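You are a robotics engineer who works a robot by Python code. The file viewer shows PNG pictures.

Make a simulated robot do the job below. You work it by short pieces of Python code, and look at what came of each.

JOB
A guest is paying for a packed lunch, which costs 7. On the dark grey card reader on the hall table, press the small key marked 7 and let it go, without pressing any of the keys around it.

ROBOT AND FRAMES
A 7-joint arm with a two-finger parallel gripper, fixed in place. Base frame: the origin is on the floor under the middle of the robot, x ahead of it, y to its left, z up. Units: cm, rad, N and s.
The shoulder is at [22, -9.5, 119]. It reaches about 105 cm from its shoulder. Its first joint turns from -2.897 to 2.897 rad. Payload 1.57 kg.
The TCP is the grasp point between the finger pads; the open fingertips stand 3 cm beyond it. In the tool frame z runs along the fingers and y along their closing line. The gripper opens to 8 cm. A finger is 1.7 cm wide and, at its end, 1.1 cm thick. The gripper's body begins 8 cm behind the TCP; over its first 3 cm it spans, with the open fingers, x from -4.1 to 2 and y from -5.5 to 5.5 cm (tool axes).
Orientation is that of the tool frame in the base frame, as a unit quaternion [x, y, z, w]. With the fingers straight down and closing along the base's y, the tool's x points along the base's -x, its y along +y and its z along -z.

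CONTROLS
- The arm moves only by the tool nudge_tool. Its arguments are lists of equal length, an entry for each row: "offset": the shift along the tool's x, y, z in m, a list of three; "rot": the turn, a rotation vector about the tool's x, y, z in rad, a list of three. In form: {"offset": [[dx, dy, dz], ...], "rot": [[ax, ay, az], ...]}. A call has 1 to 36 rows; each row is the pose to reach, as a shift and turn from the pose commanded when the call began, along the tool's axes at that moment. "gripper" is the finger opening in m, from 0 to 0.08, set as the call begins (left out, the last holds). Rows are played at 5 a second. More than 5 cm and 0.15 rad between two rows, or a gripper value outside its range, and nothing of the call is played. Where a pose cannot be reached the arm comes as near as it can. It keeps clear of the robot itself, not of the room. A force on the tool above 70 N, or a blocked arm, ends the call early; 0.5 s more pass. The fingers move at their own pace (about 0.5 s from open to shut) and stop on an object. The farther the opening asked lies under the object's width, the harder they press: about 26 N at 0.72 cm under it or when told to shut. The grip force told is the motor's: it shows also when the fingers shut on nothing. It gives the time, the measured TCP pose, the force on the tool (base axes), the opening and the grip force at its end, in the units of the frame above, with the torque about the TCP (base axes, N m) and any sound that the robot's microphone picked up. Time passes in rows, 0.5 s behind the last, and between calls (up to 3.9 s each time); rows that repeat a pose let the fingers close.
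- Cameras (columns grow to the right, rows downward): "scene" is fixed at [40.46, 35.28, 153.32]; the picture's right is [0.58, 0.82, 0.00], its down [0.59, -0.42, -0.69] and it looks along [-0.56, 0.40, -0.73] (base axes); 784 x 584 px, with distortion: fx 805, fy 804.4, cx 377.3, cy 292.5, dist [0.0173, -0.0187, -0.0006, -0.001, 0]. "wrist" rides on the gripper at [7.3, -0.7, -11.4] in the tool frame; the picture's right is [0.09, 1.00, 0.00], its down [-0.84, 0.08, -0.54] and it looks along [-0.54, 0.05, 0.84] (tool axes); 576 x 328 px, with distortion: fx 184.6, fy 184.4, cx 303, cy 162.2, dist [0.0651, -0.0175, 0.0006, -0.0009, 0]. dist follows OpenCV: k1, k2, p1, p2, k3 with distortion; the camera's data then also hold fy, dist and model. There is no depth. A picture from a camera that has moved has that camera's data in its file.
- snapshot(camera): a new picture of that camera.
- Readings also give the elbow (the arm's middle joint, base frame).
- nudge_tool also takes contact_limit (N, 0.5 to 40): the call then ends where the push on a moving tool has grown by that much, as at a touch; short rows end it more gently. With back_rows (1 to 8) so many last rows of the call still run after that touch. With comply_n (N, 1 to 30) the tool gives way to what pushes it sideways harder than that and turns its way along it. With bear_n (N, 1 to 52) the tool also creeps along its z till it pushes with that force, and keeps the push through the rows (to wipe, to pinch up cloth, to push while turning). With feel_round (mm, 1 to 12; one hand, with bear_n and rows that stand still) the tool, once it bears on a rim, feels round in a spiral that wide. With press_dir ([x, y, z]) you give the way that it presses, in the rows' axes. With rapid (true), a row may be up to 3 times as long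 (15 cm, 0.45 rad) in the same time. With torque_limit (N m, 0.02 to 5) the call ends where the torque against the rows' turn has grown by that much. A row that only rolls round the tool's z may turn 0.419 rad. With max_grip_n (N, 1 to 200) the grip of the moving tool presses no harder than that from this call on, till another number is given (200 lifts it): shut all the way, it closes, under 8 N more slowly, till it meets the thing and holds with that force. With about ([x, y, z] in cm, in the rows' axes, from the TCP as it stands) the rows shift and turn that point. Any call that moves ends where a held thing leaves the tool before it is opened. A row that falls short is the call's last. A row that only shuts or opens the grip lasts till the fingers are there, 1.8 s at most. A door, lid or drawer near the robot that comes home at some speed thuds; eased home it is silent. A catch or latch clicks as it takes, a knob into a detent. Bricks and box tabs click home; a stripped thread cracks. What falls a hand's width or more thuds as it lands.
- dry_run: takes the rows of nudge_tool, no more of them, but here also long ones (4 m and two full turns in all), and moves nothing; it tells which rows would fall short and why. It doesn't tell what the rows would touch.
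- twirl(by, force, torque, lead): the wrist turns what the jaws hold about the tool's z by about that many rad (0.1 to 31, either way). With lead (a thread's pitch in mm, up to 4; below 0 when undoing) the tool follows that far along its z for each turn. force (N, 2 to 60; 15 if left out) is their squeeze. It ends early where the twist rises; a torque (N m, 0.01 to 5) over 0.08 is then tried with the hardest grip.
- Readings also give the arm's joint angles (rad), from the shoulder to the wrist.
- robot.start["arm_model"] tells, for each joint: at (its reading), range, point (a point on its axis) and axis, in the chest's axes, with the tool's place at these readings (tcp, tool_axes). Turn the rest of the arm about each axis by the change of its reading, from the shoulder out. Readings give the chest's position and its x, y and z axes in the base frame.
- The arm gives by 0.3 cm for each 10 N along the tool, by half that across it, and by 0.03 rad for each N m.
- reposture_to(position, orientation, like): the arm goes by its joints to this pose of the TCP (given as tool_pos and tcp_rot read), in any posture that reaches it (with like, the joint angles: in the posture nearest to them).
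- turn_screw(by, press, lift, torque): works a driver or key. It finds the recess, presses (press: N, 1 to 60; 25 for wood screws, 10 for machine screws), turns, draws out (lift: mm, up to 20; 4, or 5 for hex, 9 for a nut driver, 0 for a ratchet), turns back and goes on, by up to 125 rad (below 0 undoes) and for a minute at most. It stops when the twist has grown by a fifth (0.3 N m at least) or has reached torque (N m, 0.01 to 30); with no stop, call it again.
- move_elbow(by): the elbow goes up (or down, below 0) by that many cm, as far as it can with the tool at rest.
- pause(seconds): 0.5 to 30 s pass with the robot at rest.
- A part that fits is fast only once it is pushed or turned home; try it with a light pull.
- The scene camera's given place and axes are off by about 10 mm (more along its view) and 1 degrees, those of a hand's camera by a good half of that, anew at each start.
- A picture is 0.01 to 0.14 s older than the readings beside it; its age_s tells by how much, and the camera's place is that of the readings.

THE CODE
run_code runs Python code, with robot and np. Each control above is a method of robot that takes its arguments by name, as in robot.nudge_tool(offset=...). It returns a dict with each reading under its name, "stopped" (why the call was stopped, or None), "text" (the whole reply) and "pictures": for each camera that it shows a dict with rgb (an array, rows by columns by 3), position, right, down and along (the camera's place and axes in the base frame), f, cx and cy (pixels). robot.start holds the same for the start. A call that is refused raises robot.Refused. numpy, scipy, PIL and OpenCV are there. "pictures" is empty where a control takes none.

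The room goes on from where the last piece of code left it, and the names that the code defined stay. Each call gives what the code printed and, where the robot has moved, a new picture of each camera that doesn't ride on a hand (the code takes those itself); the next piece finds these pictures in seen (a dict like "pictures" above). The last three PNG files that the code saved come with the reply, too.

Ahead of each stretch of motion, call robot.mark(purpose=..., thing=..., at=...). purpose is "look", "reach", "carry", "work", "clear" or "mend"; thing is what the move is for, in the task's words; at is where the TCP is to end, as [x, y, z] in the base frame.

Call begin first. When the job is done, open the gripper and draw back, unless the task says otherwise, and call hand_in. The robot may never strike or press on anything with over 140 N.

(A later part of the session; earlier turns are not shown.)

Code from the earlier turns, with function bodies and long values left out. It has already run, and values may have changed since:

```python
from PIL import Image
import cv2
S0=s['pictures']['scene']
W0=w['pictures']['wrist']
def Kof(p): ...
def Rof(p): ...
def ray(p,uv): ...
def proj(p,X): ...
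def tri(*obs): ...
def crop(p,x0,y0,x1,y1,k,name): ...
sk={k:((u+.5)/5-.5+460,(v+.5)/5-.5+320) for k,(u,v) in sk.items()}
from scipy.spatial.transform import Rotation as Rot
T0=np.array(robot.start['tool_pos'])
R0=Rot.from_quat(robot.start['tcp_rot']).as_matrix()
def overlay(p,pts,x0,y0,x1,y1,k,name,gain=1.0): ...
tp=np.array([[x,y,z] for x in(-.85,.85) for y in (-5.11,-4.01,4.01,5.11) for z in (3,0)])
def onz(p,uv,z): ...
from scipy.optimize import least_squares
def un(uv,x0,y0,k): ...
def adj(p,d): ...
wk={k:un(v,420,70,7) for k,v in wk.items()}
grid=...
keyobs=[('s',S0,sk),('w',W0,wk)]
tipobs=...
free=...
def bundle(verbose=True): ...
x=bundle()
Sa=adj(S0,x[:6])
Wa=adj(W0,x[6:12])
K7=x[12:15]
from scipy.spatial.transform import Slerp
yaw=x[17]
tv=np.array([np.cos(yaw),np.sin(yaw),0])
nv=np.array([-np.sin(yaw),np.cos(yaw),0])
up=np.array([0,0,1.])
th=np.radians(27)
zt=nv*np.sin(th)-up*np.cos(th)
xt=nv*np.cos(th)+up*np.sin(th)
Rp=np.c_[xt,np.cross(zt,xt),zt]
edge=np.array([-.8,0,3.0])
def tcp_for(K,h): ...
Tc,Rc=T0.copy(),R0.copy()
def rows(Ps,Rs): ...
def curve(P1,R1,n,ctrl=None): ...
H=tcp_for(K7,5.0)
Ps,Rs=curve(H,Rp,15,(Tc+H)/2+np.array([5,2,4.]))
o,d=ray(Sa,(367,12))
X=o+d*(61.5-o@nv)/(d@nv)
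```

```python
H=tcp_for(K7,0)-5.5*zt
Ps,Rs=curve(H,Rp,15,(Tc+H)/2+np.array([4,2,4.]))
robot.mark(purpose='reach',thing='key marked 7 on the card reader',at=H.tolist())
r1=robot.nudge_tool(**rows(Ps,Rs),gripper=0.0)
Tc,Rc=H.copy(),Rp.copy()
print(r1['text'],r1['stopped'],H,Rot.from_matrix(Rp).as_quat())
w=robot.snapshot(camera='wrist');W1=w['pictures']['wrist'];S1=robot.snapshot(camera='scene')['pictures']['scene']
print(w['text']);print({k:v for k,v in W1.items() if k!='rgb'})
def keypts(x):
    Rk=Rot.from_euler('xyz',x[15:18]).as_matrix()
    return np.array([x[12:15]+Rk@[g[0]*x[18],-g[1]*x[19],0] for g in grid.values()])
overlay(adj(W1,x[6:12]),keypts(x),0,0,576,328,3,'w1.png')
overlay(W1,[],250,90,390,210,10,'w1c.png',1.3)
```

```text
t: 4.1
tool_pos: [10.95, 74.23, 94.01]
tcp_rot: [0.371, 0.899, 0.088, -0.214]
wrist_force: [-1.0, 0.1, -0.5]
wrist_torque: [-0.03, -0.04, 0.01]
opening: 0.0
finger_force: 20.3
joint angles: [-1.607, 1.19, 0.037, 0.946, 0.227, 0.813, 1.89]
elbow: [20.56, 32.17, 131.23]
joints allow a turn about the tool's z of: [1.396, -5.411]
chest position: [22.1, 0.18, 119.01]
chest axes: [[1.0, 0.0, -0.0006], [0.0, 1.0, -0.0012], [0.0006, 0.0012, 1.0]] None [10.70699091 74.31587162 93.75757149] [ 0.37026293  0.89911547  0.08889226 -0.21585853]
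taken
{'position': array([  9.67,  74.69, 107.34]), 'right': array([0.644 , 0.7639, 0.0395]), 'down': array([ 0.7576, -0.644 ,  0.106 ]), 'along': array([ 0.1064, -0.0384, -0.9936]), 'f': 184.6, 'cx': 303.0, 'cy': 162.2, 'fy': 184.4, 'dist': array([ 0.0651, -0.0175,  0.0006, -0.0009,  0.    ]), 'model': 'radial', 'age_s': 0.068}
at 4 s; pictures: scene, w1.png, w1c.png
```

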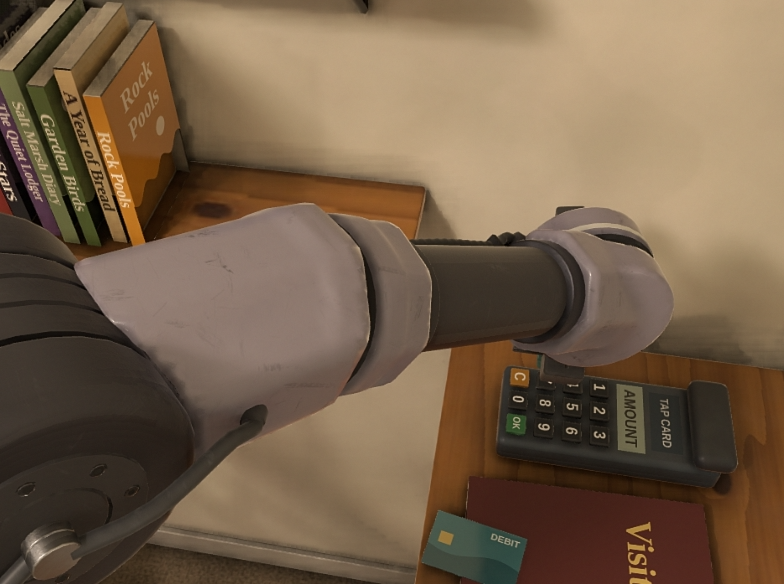

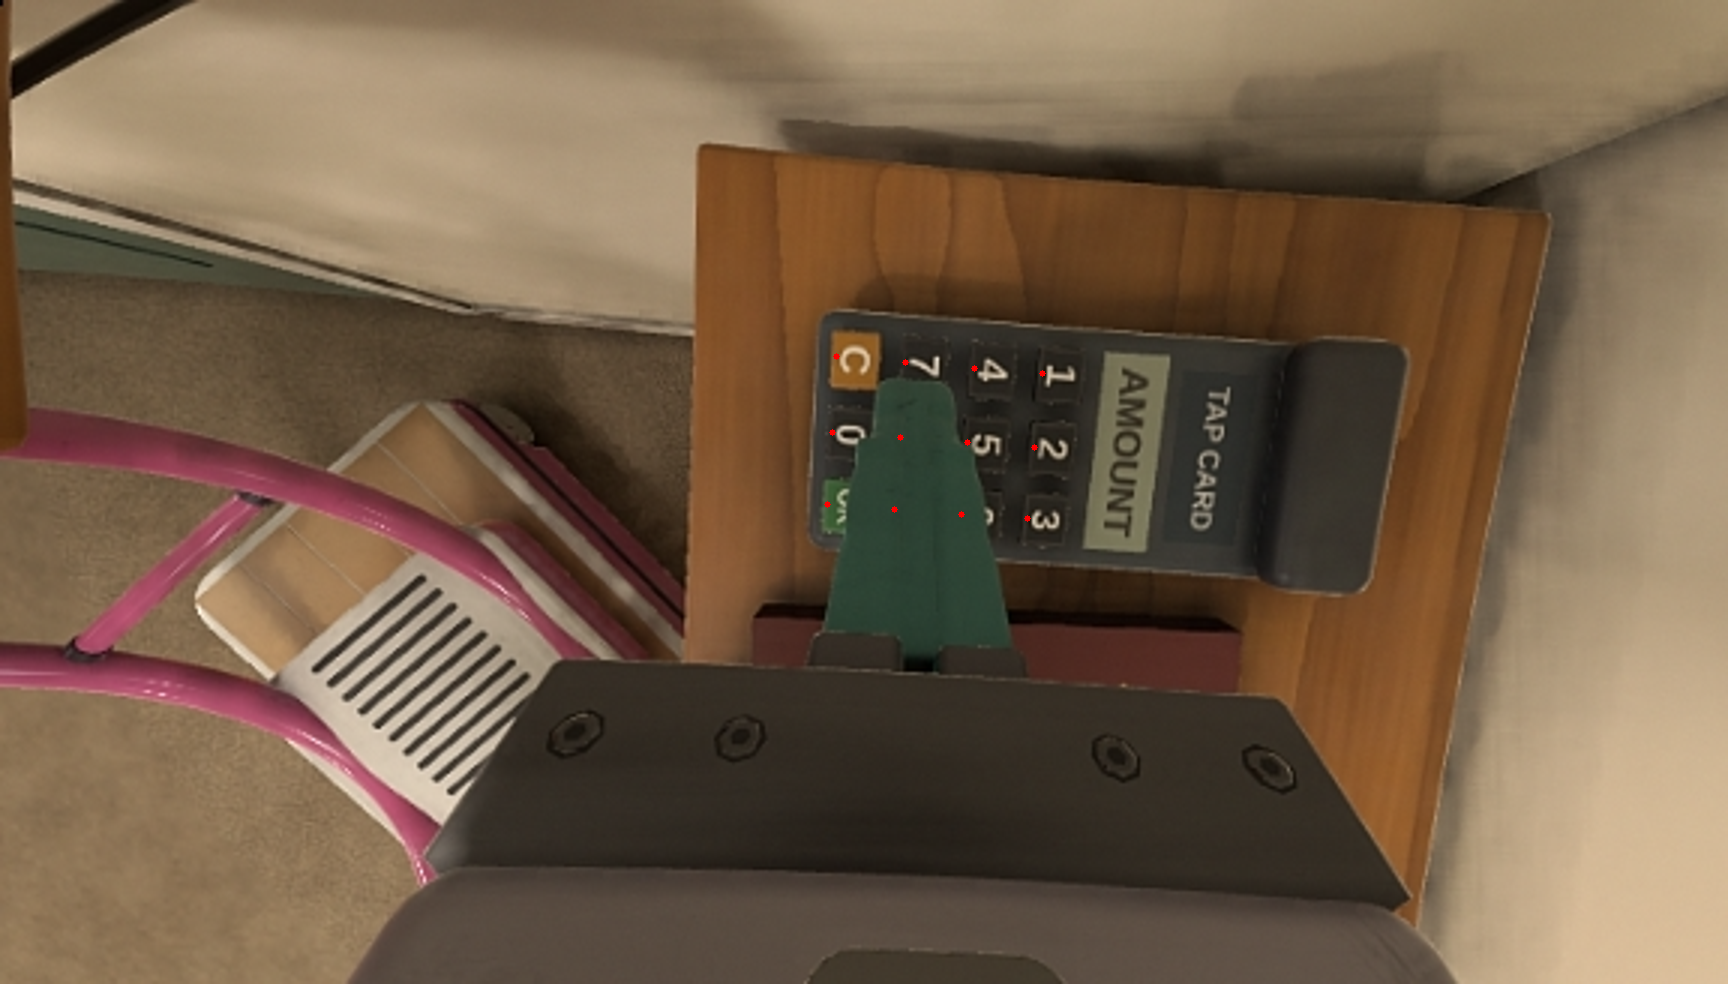

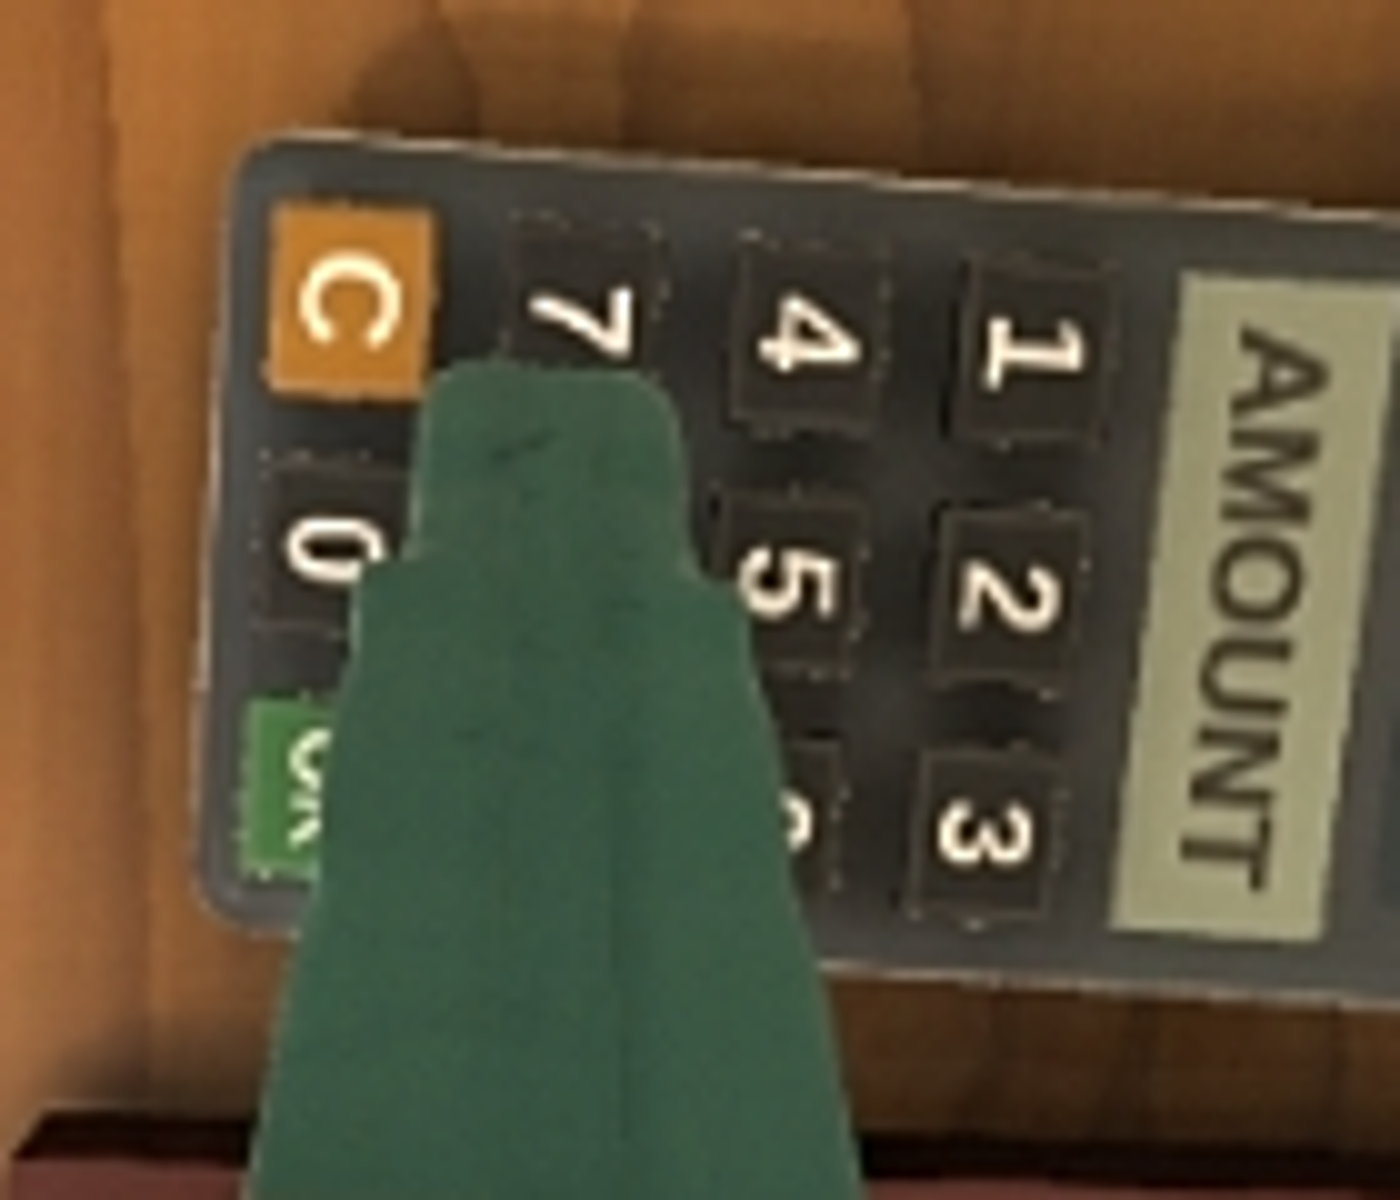

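```python
T1=np.array(r1['tool_pos']);R1=Rot.from_quat(r1['tcp_rot']).as_matrix()
print('cam from pose',T1+R1@(R0.T@(W0['position']-T0)),W1['position'], [ (k,v['position']) for k,v in r1['pictures'].items()])
k1={'C':(350,301),'7':(582,322),'4':(810,336),'1':(1035,353),'0':(337,549),'5':(787,582),'2':(1010,599),'3':(986,834)}
k1={k:un(v,250,90,10) for k,v in k1.items()}
keyobs.append(('w',W1,k1))
tipobs.append(('w',W1,T1,R1,(1,0),un((553,364),250,90,10)))
free['d1'].append(('w',W1,un((1182,272),250,90,10)))
free['d2'].append(('w',W1,un((1170,355),0,0,3)))
free['d3'].append(('w',W1,un((1320,943),250,90,10)))
free['d4'].append(('w',W1,un((1110,928),250,90,10)))
free['book'].append(('w',W1,un((13,1154),250,90,10)))
free['book2'].append(('w',W1,un((1242,631),0,0,3)))
free['tab']=[('s',S0,(455.5,328)),('w',W1,un((698,143),0,0,3))]
free['tab2']=[('w',W0,un((983,770),420,70,7)),('w',W1,un((1552,212),0,0,3))]
x=bundle()
print('tip edge now',T1+R1@edge)
```

```text
cam from pose [  9.63787769  74.5441692  107.31465079] [  9.67  74.69 107.34] []
cost 16.712297842151827 n 152 max 2.7341450577328077
scene [-0.798 -0.091 -0.294 -0.016 -0.01   0.002] wrist [ 0.036  0.339 -0.298 -0.008 -0.007  0.012]
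key7 [ 9.03 76.99 85.5 ] +- [0.05 0.07 0.19] rot [ 0.5 -0.1 44.9] pitch [2.71 2.9 ] tip [0.82 3.02]
shelf [ 1.14 63.87 97.73]
book [12.32 64.27 83.41]
book2 [27.39 80.4  83.43]
card [13.51 59.44 83.75]
card2 [20.48 64.33 83.69]
d1 [13.39 82.88 85.13]
d2 [15.2  84.81 84.98]
d3 [20.9  79.04 85.08]
d4 [19.05 77.18 85.1 ]
tab [-4.47 76.12 81.39]
tab2 [ 22.3  103.16  81.19]
tip edge now [10.49729863 74.67779754 90.9711616 ]
at 4 s; pictures: none, as the robot has not moved
```

```python
def pose_of(W):
    R=Rof(adj(W,np.zeros(6)))@Rof(adj(W0,np.zeros(6))).T@R0
    return W['position']-R@(R0.T@(W0['position']-T0)),R
T1,R1=pose_of(W1);print(T1,T1-H,Rot.from_matrix(Rp.T@R1).as_rotvec())
tipobs[-1]=('w',W1,T1,R1,(1,0),un((553,364),250,90,10))
x=bundle(False);K7=x[12:15].copy();print(K7)
G=Tc+(K7+up*1.1-(T1+R1@edge))
Ps,Rs=curve(G,Rp,5,(Tc+G)/2+up*.8)
robot.mark(purpose='reach',thing='key marked 7 on the card reader',at=G.tolist())
r2=robot.nudge_tool(**rows(Ps,Rs))
Tc=G.copy()
print(r2['text'],r2['stopped'],G)
W2=robot.snapshot(camera='wrist')['pictures']['wrist'];T2,R2=pose_of(W2);print(T2,'edge',T2+R2@edge)
E=T2+R2@edge;foot=[np.r_[(E+s*tv)[:2],K7[2]] for s in(-1.1,-.55,.55,1.1)]
overlay(adj(W2,x[6:12]),np.r_[keypts(x),foot],250,100,390,220,10,'w2c.png',1.3)
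```

```text
[10.95995846 74.38292601 94.03301639] [0.25296755 0.06705439 0.2754449 ] [ 0.00027951 -0.0024958   0.00234118]
[ 9.03929338 77.00898261 85.4900749 ]
t: 5.5
tool_pos: [9.27, 76.38, 89.51]
tcp_rot: [0.371, 0.899, 0.087, -0.214]
wrist_force: [-0.1, -0.6, 0.2]
wrist_torque: [0.01, -0.01, 0.0]
opening: 0.0
finger_force: 20.6
joint angles: [-1.637, 1.339, 0.012, 0.742, 0.206, 0.871, 1.916]
elbow: [19.23, 33.46, 124.71]
joints allow a turn about the tool's z of: [1.222, -5.411]
chest position: [22.1, 0.19, 119.01]
chest axes: [[1.0, -0.0001, -0.0006], [0.0001, 1.0, -0.0013], [0.0006, 0.0013, 1.0]] None [ 9.24377402 76.49205582 89.35245092]
[ 9.35819024 76.49230277 89.67627537] edge [ 8.90753596 76.93796595 86.63681899]
at 5 s; pictures: scene, w2c.png
```

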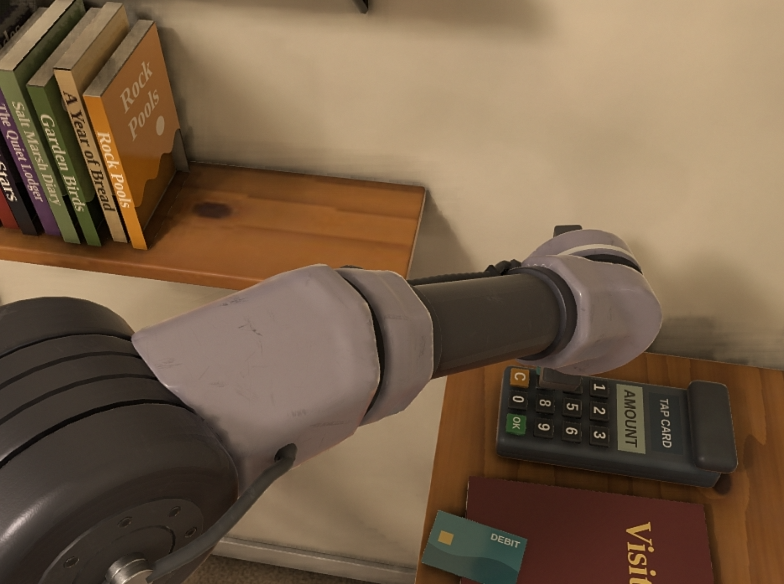

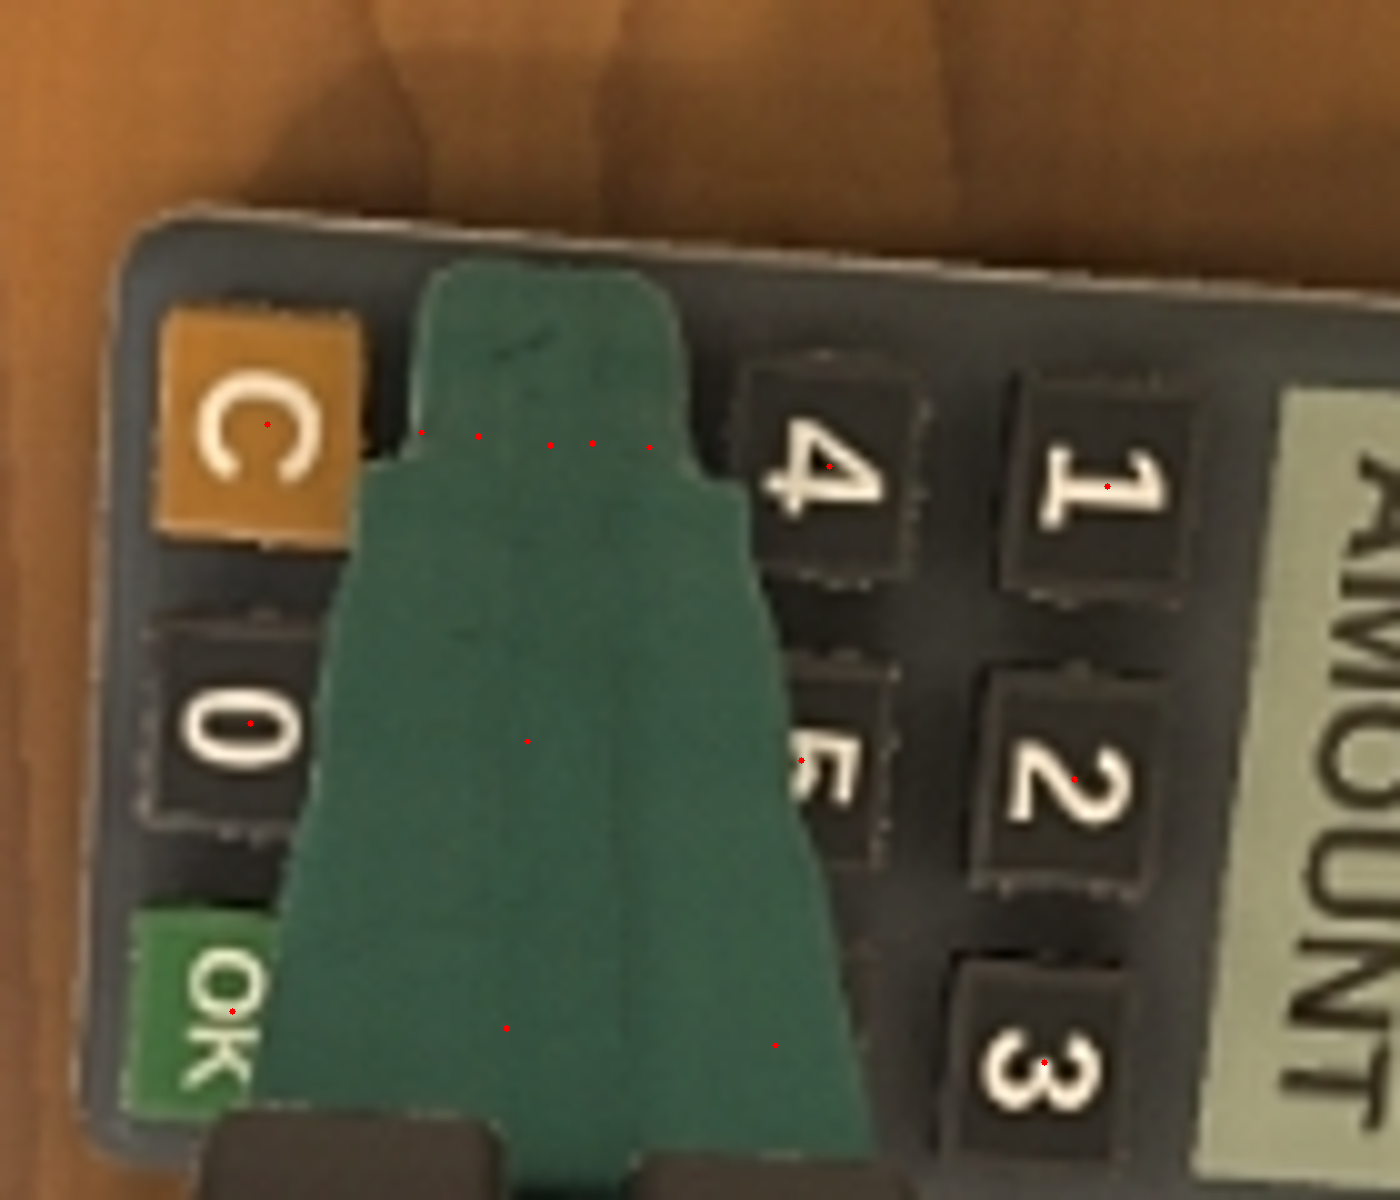

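```python
ds=[.25,.5,.7]+list(np.arange(.82,2.15,.11))
sh=tv*.07
Ps=[Tc+sh*min(1,d/.5)-up*d for d in ds]
Ps+=[Ps[-1]+up*.8,Ps[-1]+up*2.0]
robot.mark(purpose='work',thing='key marked 7 on the card reader',at=(T2+sh-up*1.4).tolist())
r3=robot.nudge_tool(**rows(Ps,[Rp]*len(Ps)),contact_limit=6,back_rows=2)
print(r3['text'],r3['stopped'])
W3=robot.snapshot(camera='wrist')['pictures']['wrist'];T3,R3=pose_of(W3);print(T3,'edge',T3+R3@edge)
overlay(W3,[],240,90,520,240,6,'w3c.png',1.3)
```

```text
t: 8.2
tool_pos: [9.24, 76.44, 90.63]
tcp_rot: [0.371, 0.899, 0.087, -0.215]
wrist_force: [-0.2, -0.5, -0.5]
wrist_torque: [-0.04, -0.03, 0.01]
opening: 0.0
finger_force: 21.0
joint angles: [-1.639, 1.321, 0.009, 0.75, 0.204, 0.881, 1.918]
elbow: [19.02, 33.68, 125.84]
joints allow a turn about the tool's z of: [1.222, -5.411]
a touch in row 8; it went on from row 17
chest position: [22.1, 0.19, 119.01]
chest axes: [[1.0, 0.0, -0.0006], [0.0, 1.0, -0.0012], [0.0006, 0.0012, 1.0]]
heard: click, click None
[ 9.35706698 76.58209585 90.65349894] edge [ 8.90044696 77.03291062 87.61569312]
at 8 s; pictures: scene, w3c.png
```

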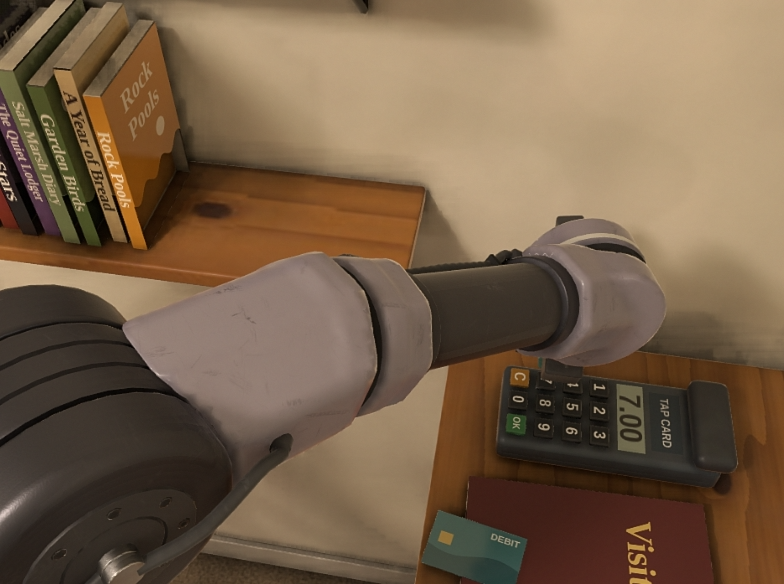

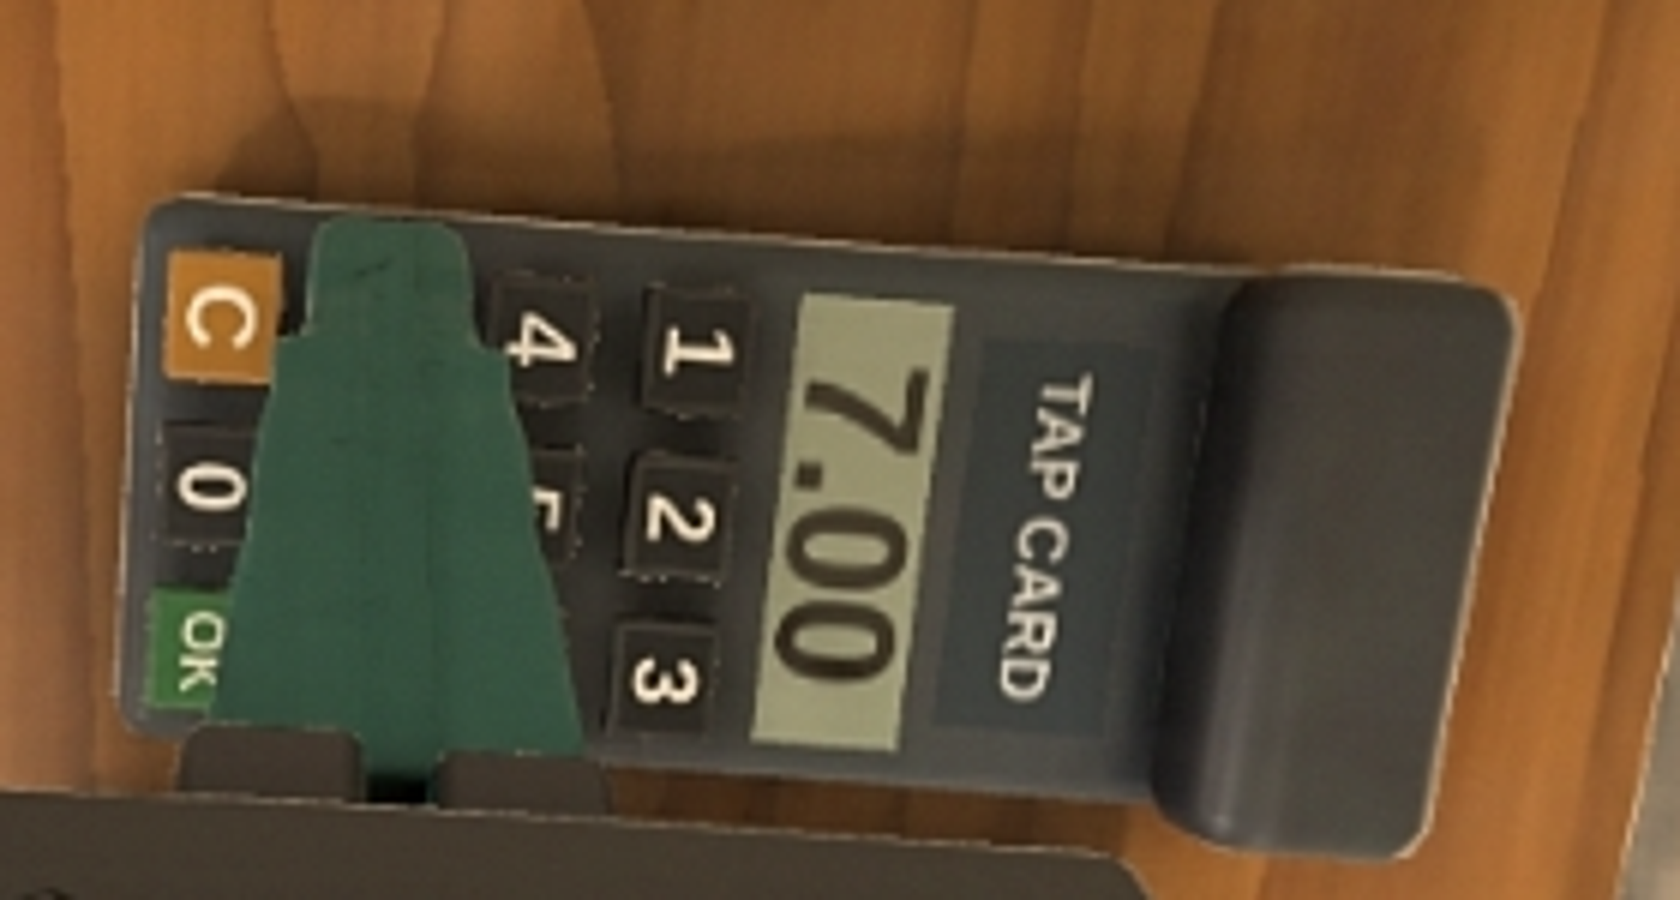

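```python
u=np.arange(1,8)/7;s=u*u*(3-2*u)
robot.mark(purpose='clear',thing='card reader',at=(T3-14*zt).tolist())
r4=robot.nudge_tool(offset=[[0,0,-.14*a] for a in s],rot=[[0,0,0]]*7,gripper=0.08)
print(r4['text'],r4['stopped'])
W4=robot.snapshot(camera='wrist')['pictures']['wrist']
overlay(W4,[],170,50,470,240,5,'w4c.png',1.2)
```

```text
t: 10.1
tool_pos: [13.83, 72.14, 103.15]
tcp_rot: [0.372, 0.898, 0.088, -0.216]
wrist_force: [-0.9, -1.0, 0.4]
wrist_torque: [-0.01, 0.0, 0.01]
opening: 7.99
finger_force: 0.0
joint angles: [-1.571, 1.005, 0.026, 1.082, 0.213, 0.885, 1.852]
elbow: [21.94, 29.56, 138.91]
joints allow a turn about the tool's z of: [1.571, -5.411]
chest position: [22.1, 0.18, 119.01]
chest axes: [[1.0, 0.0, -0.0006], [0.0, 1.0, -0.0011], [0.0006, 0.0011, 1.0]] None
at 10 s; pictures: scene, w4c.png
```

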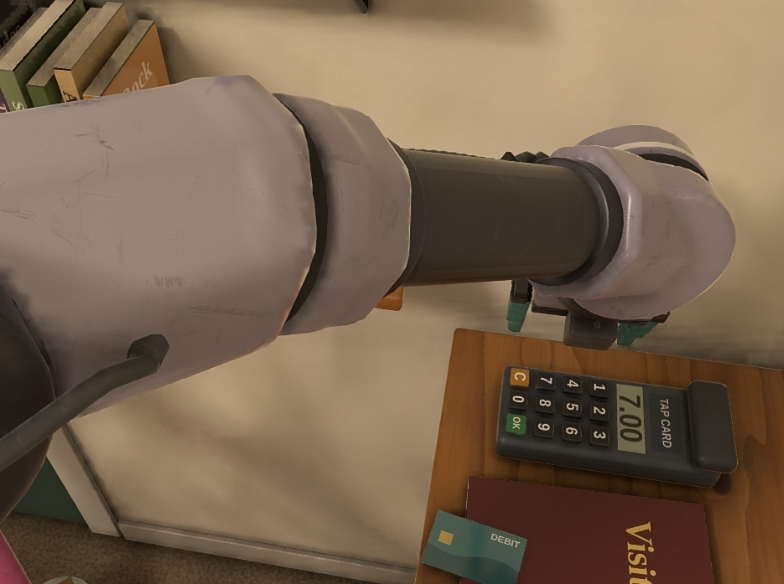

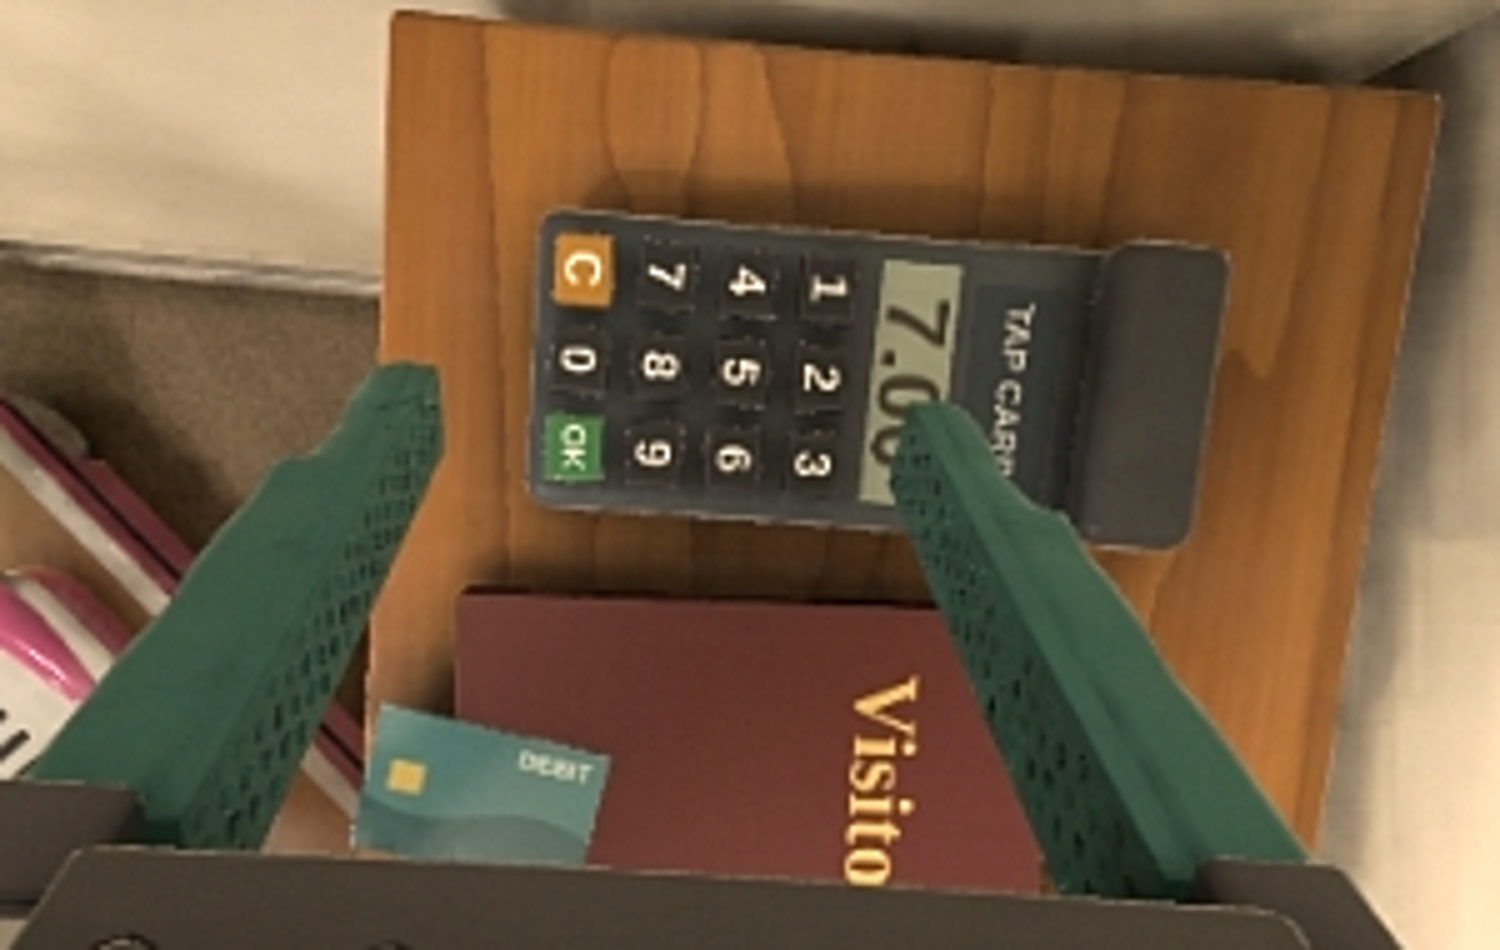

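Request:
hand_in()

```text
Handed in.
```

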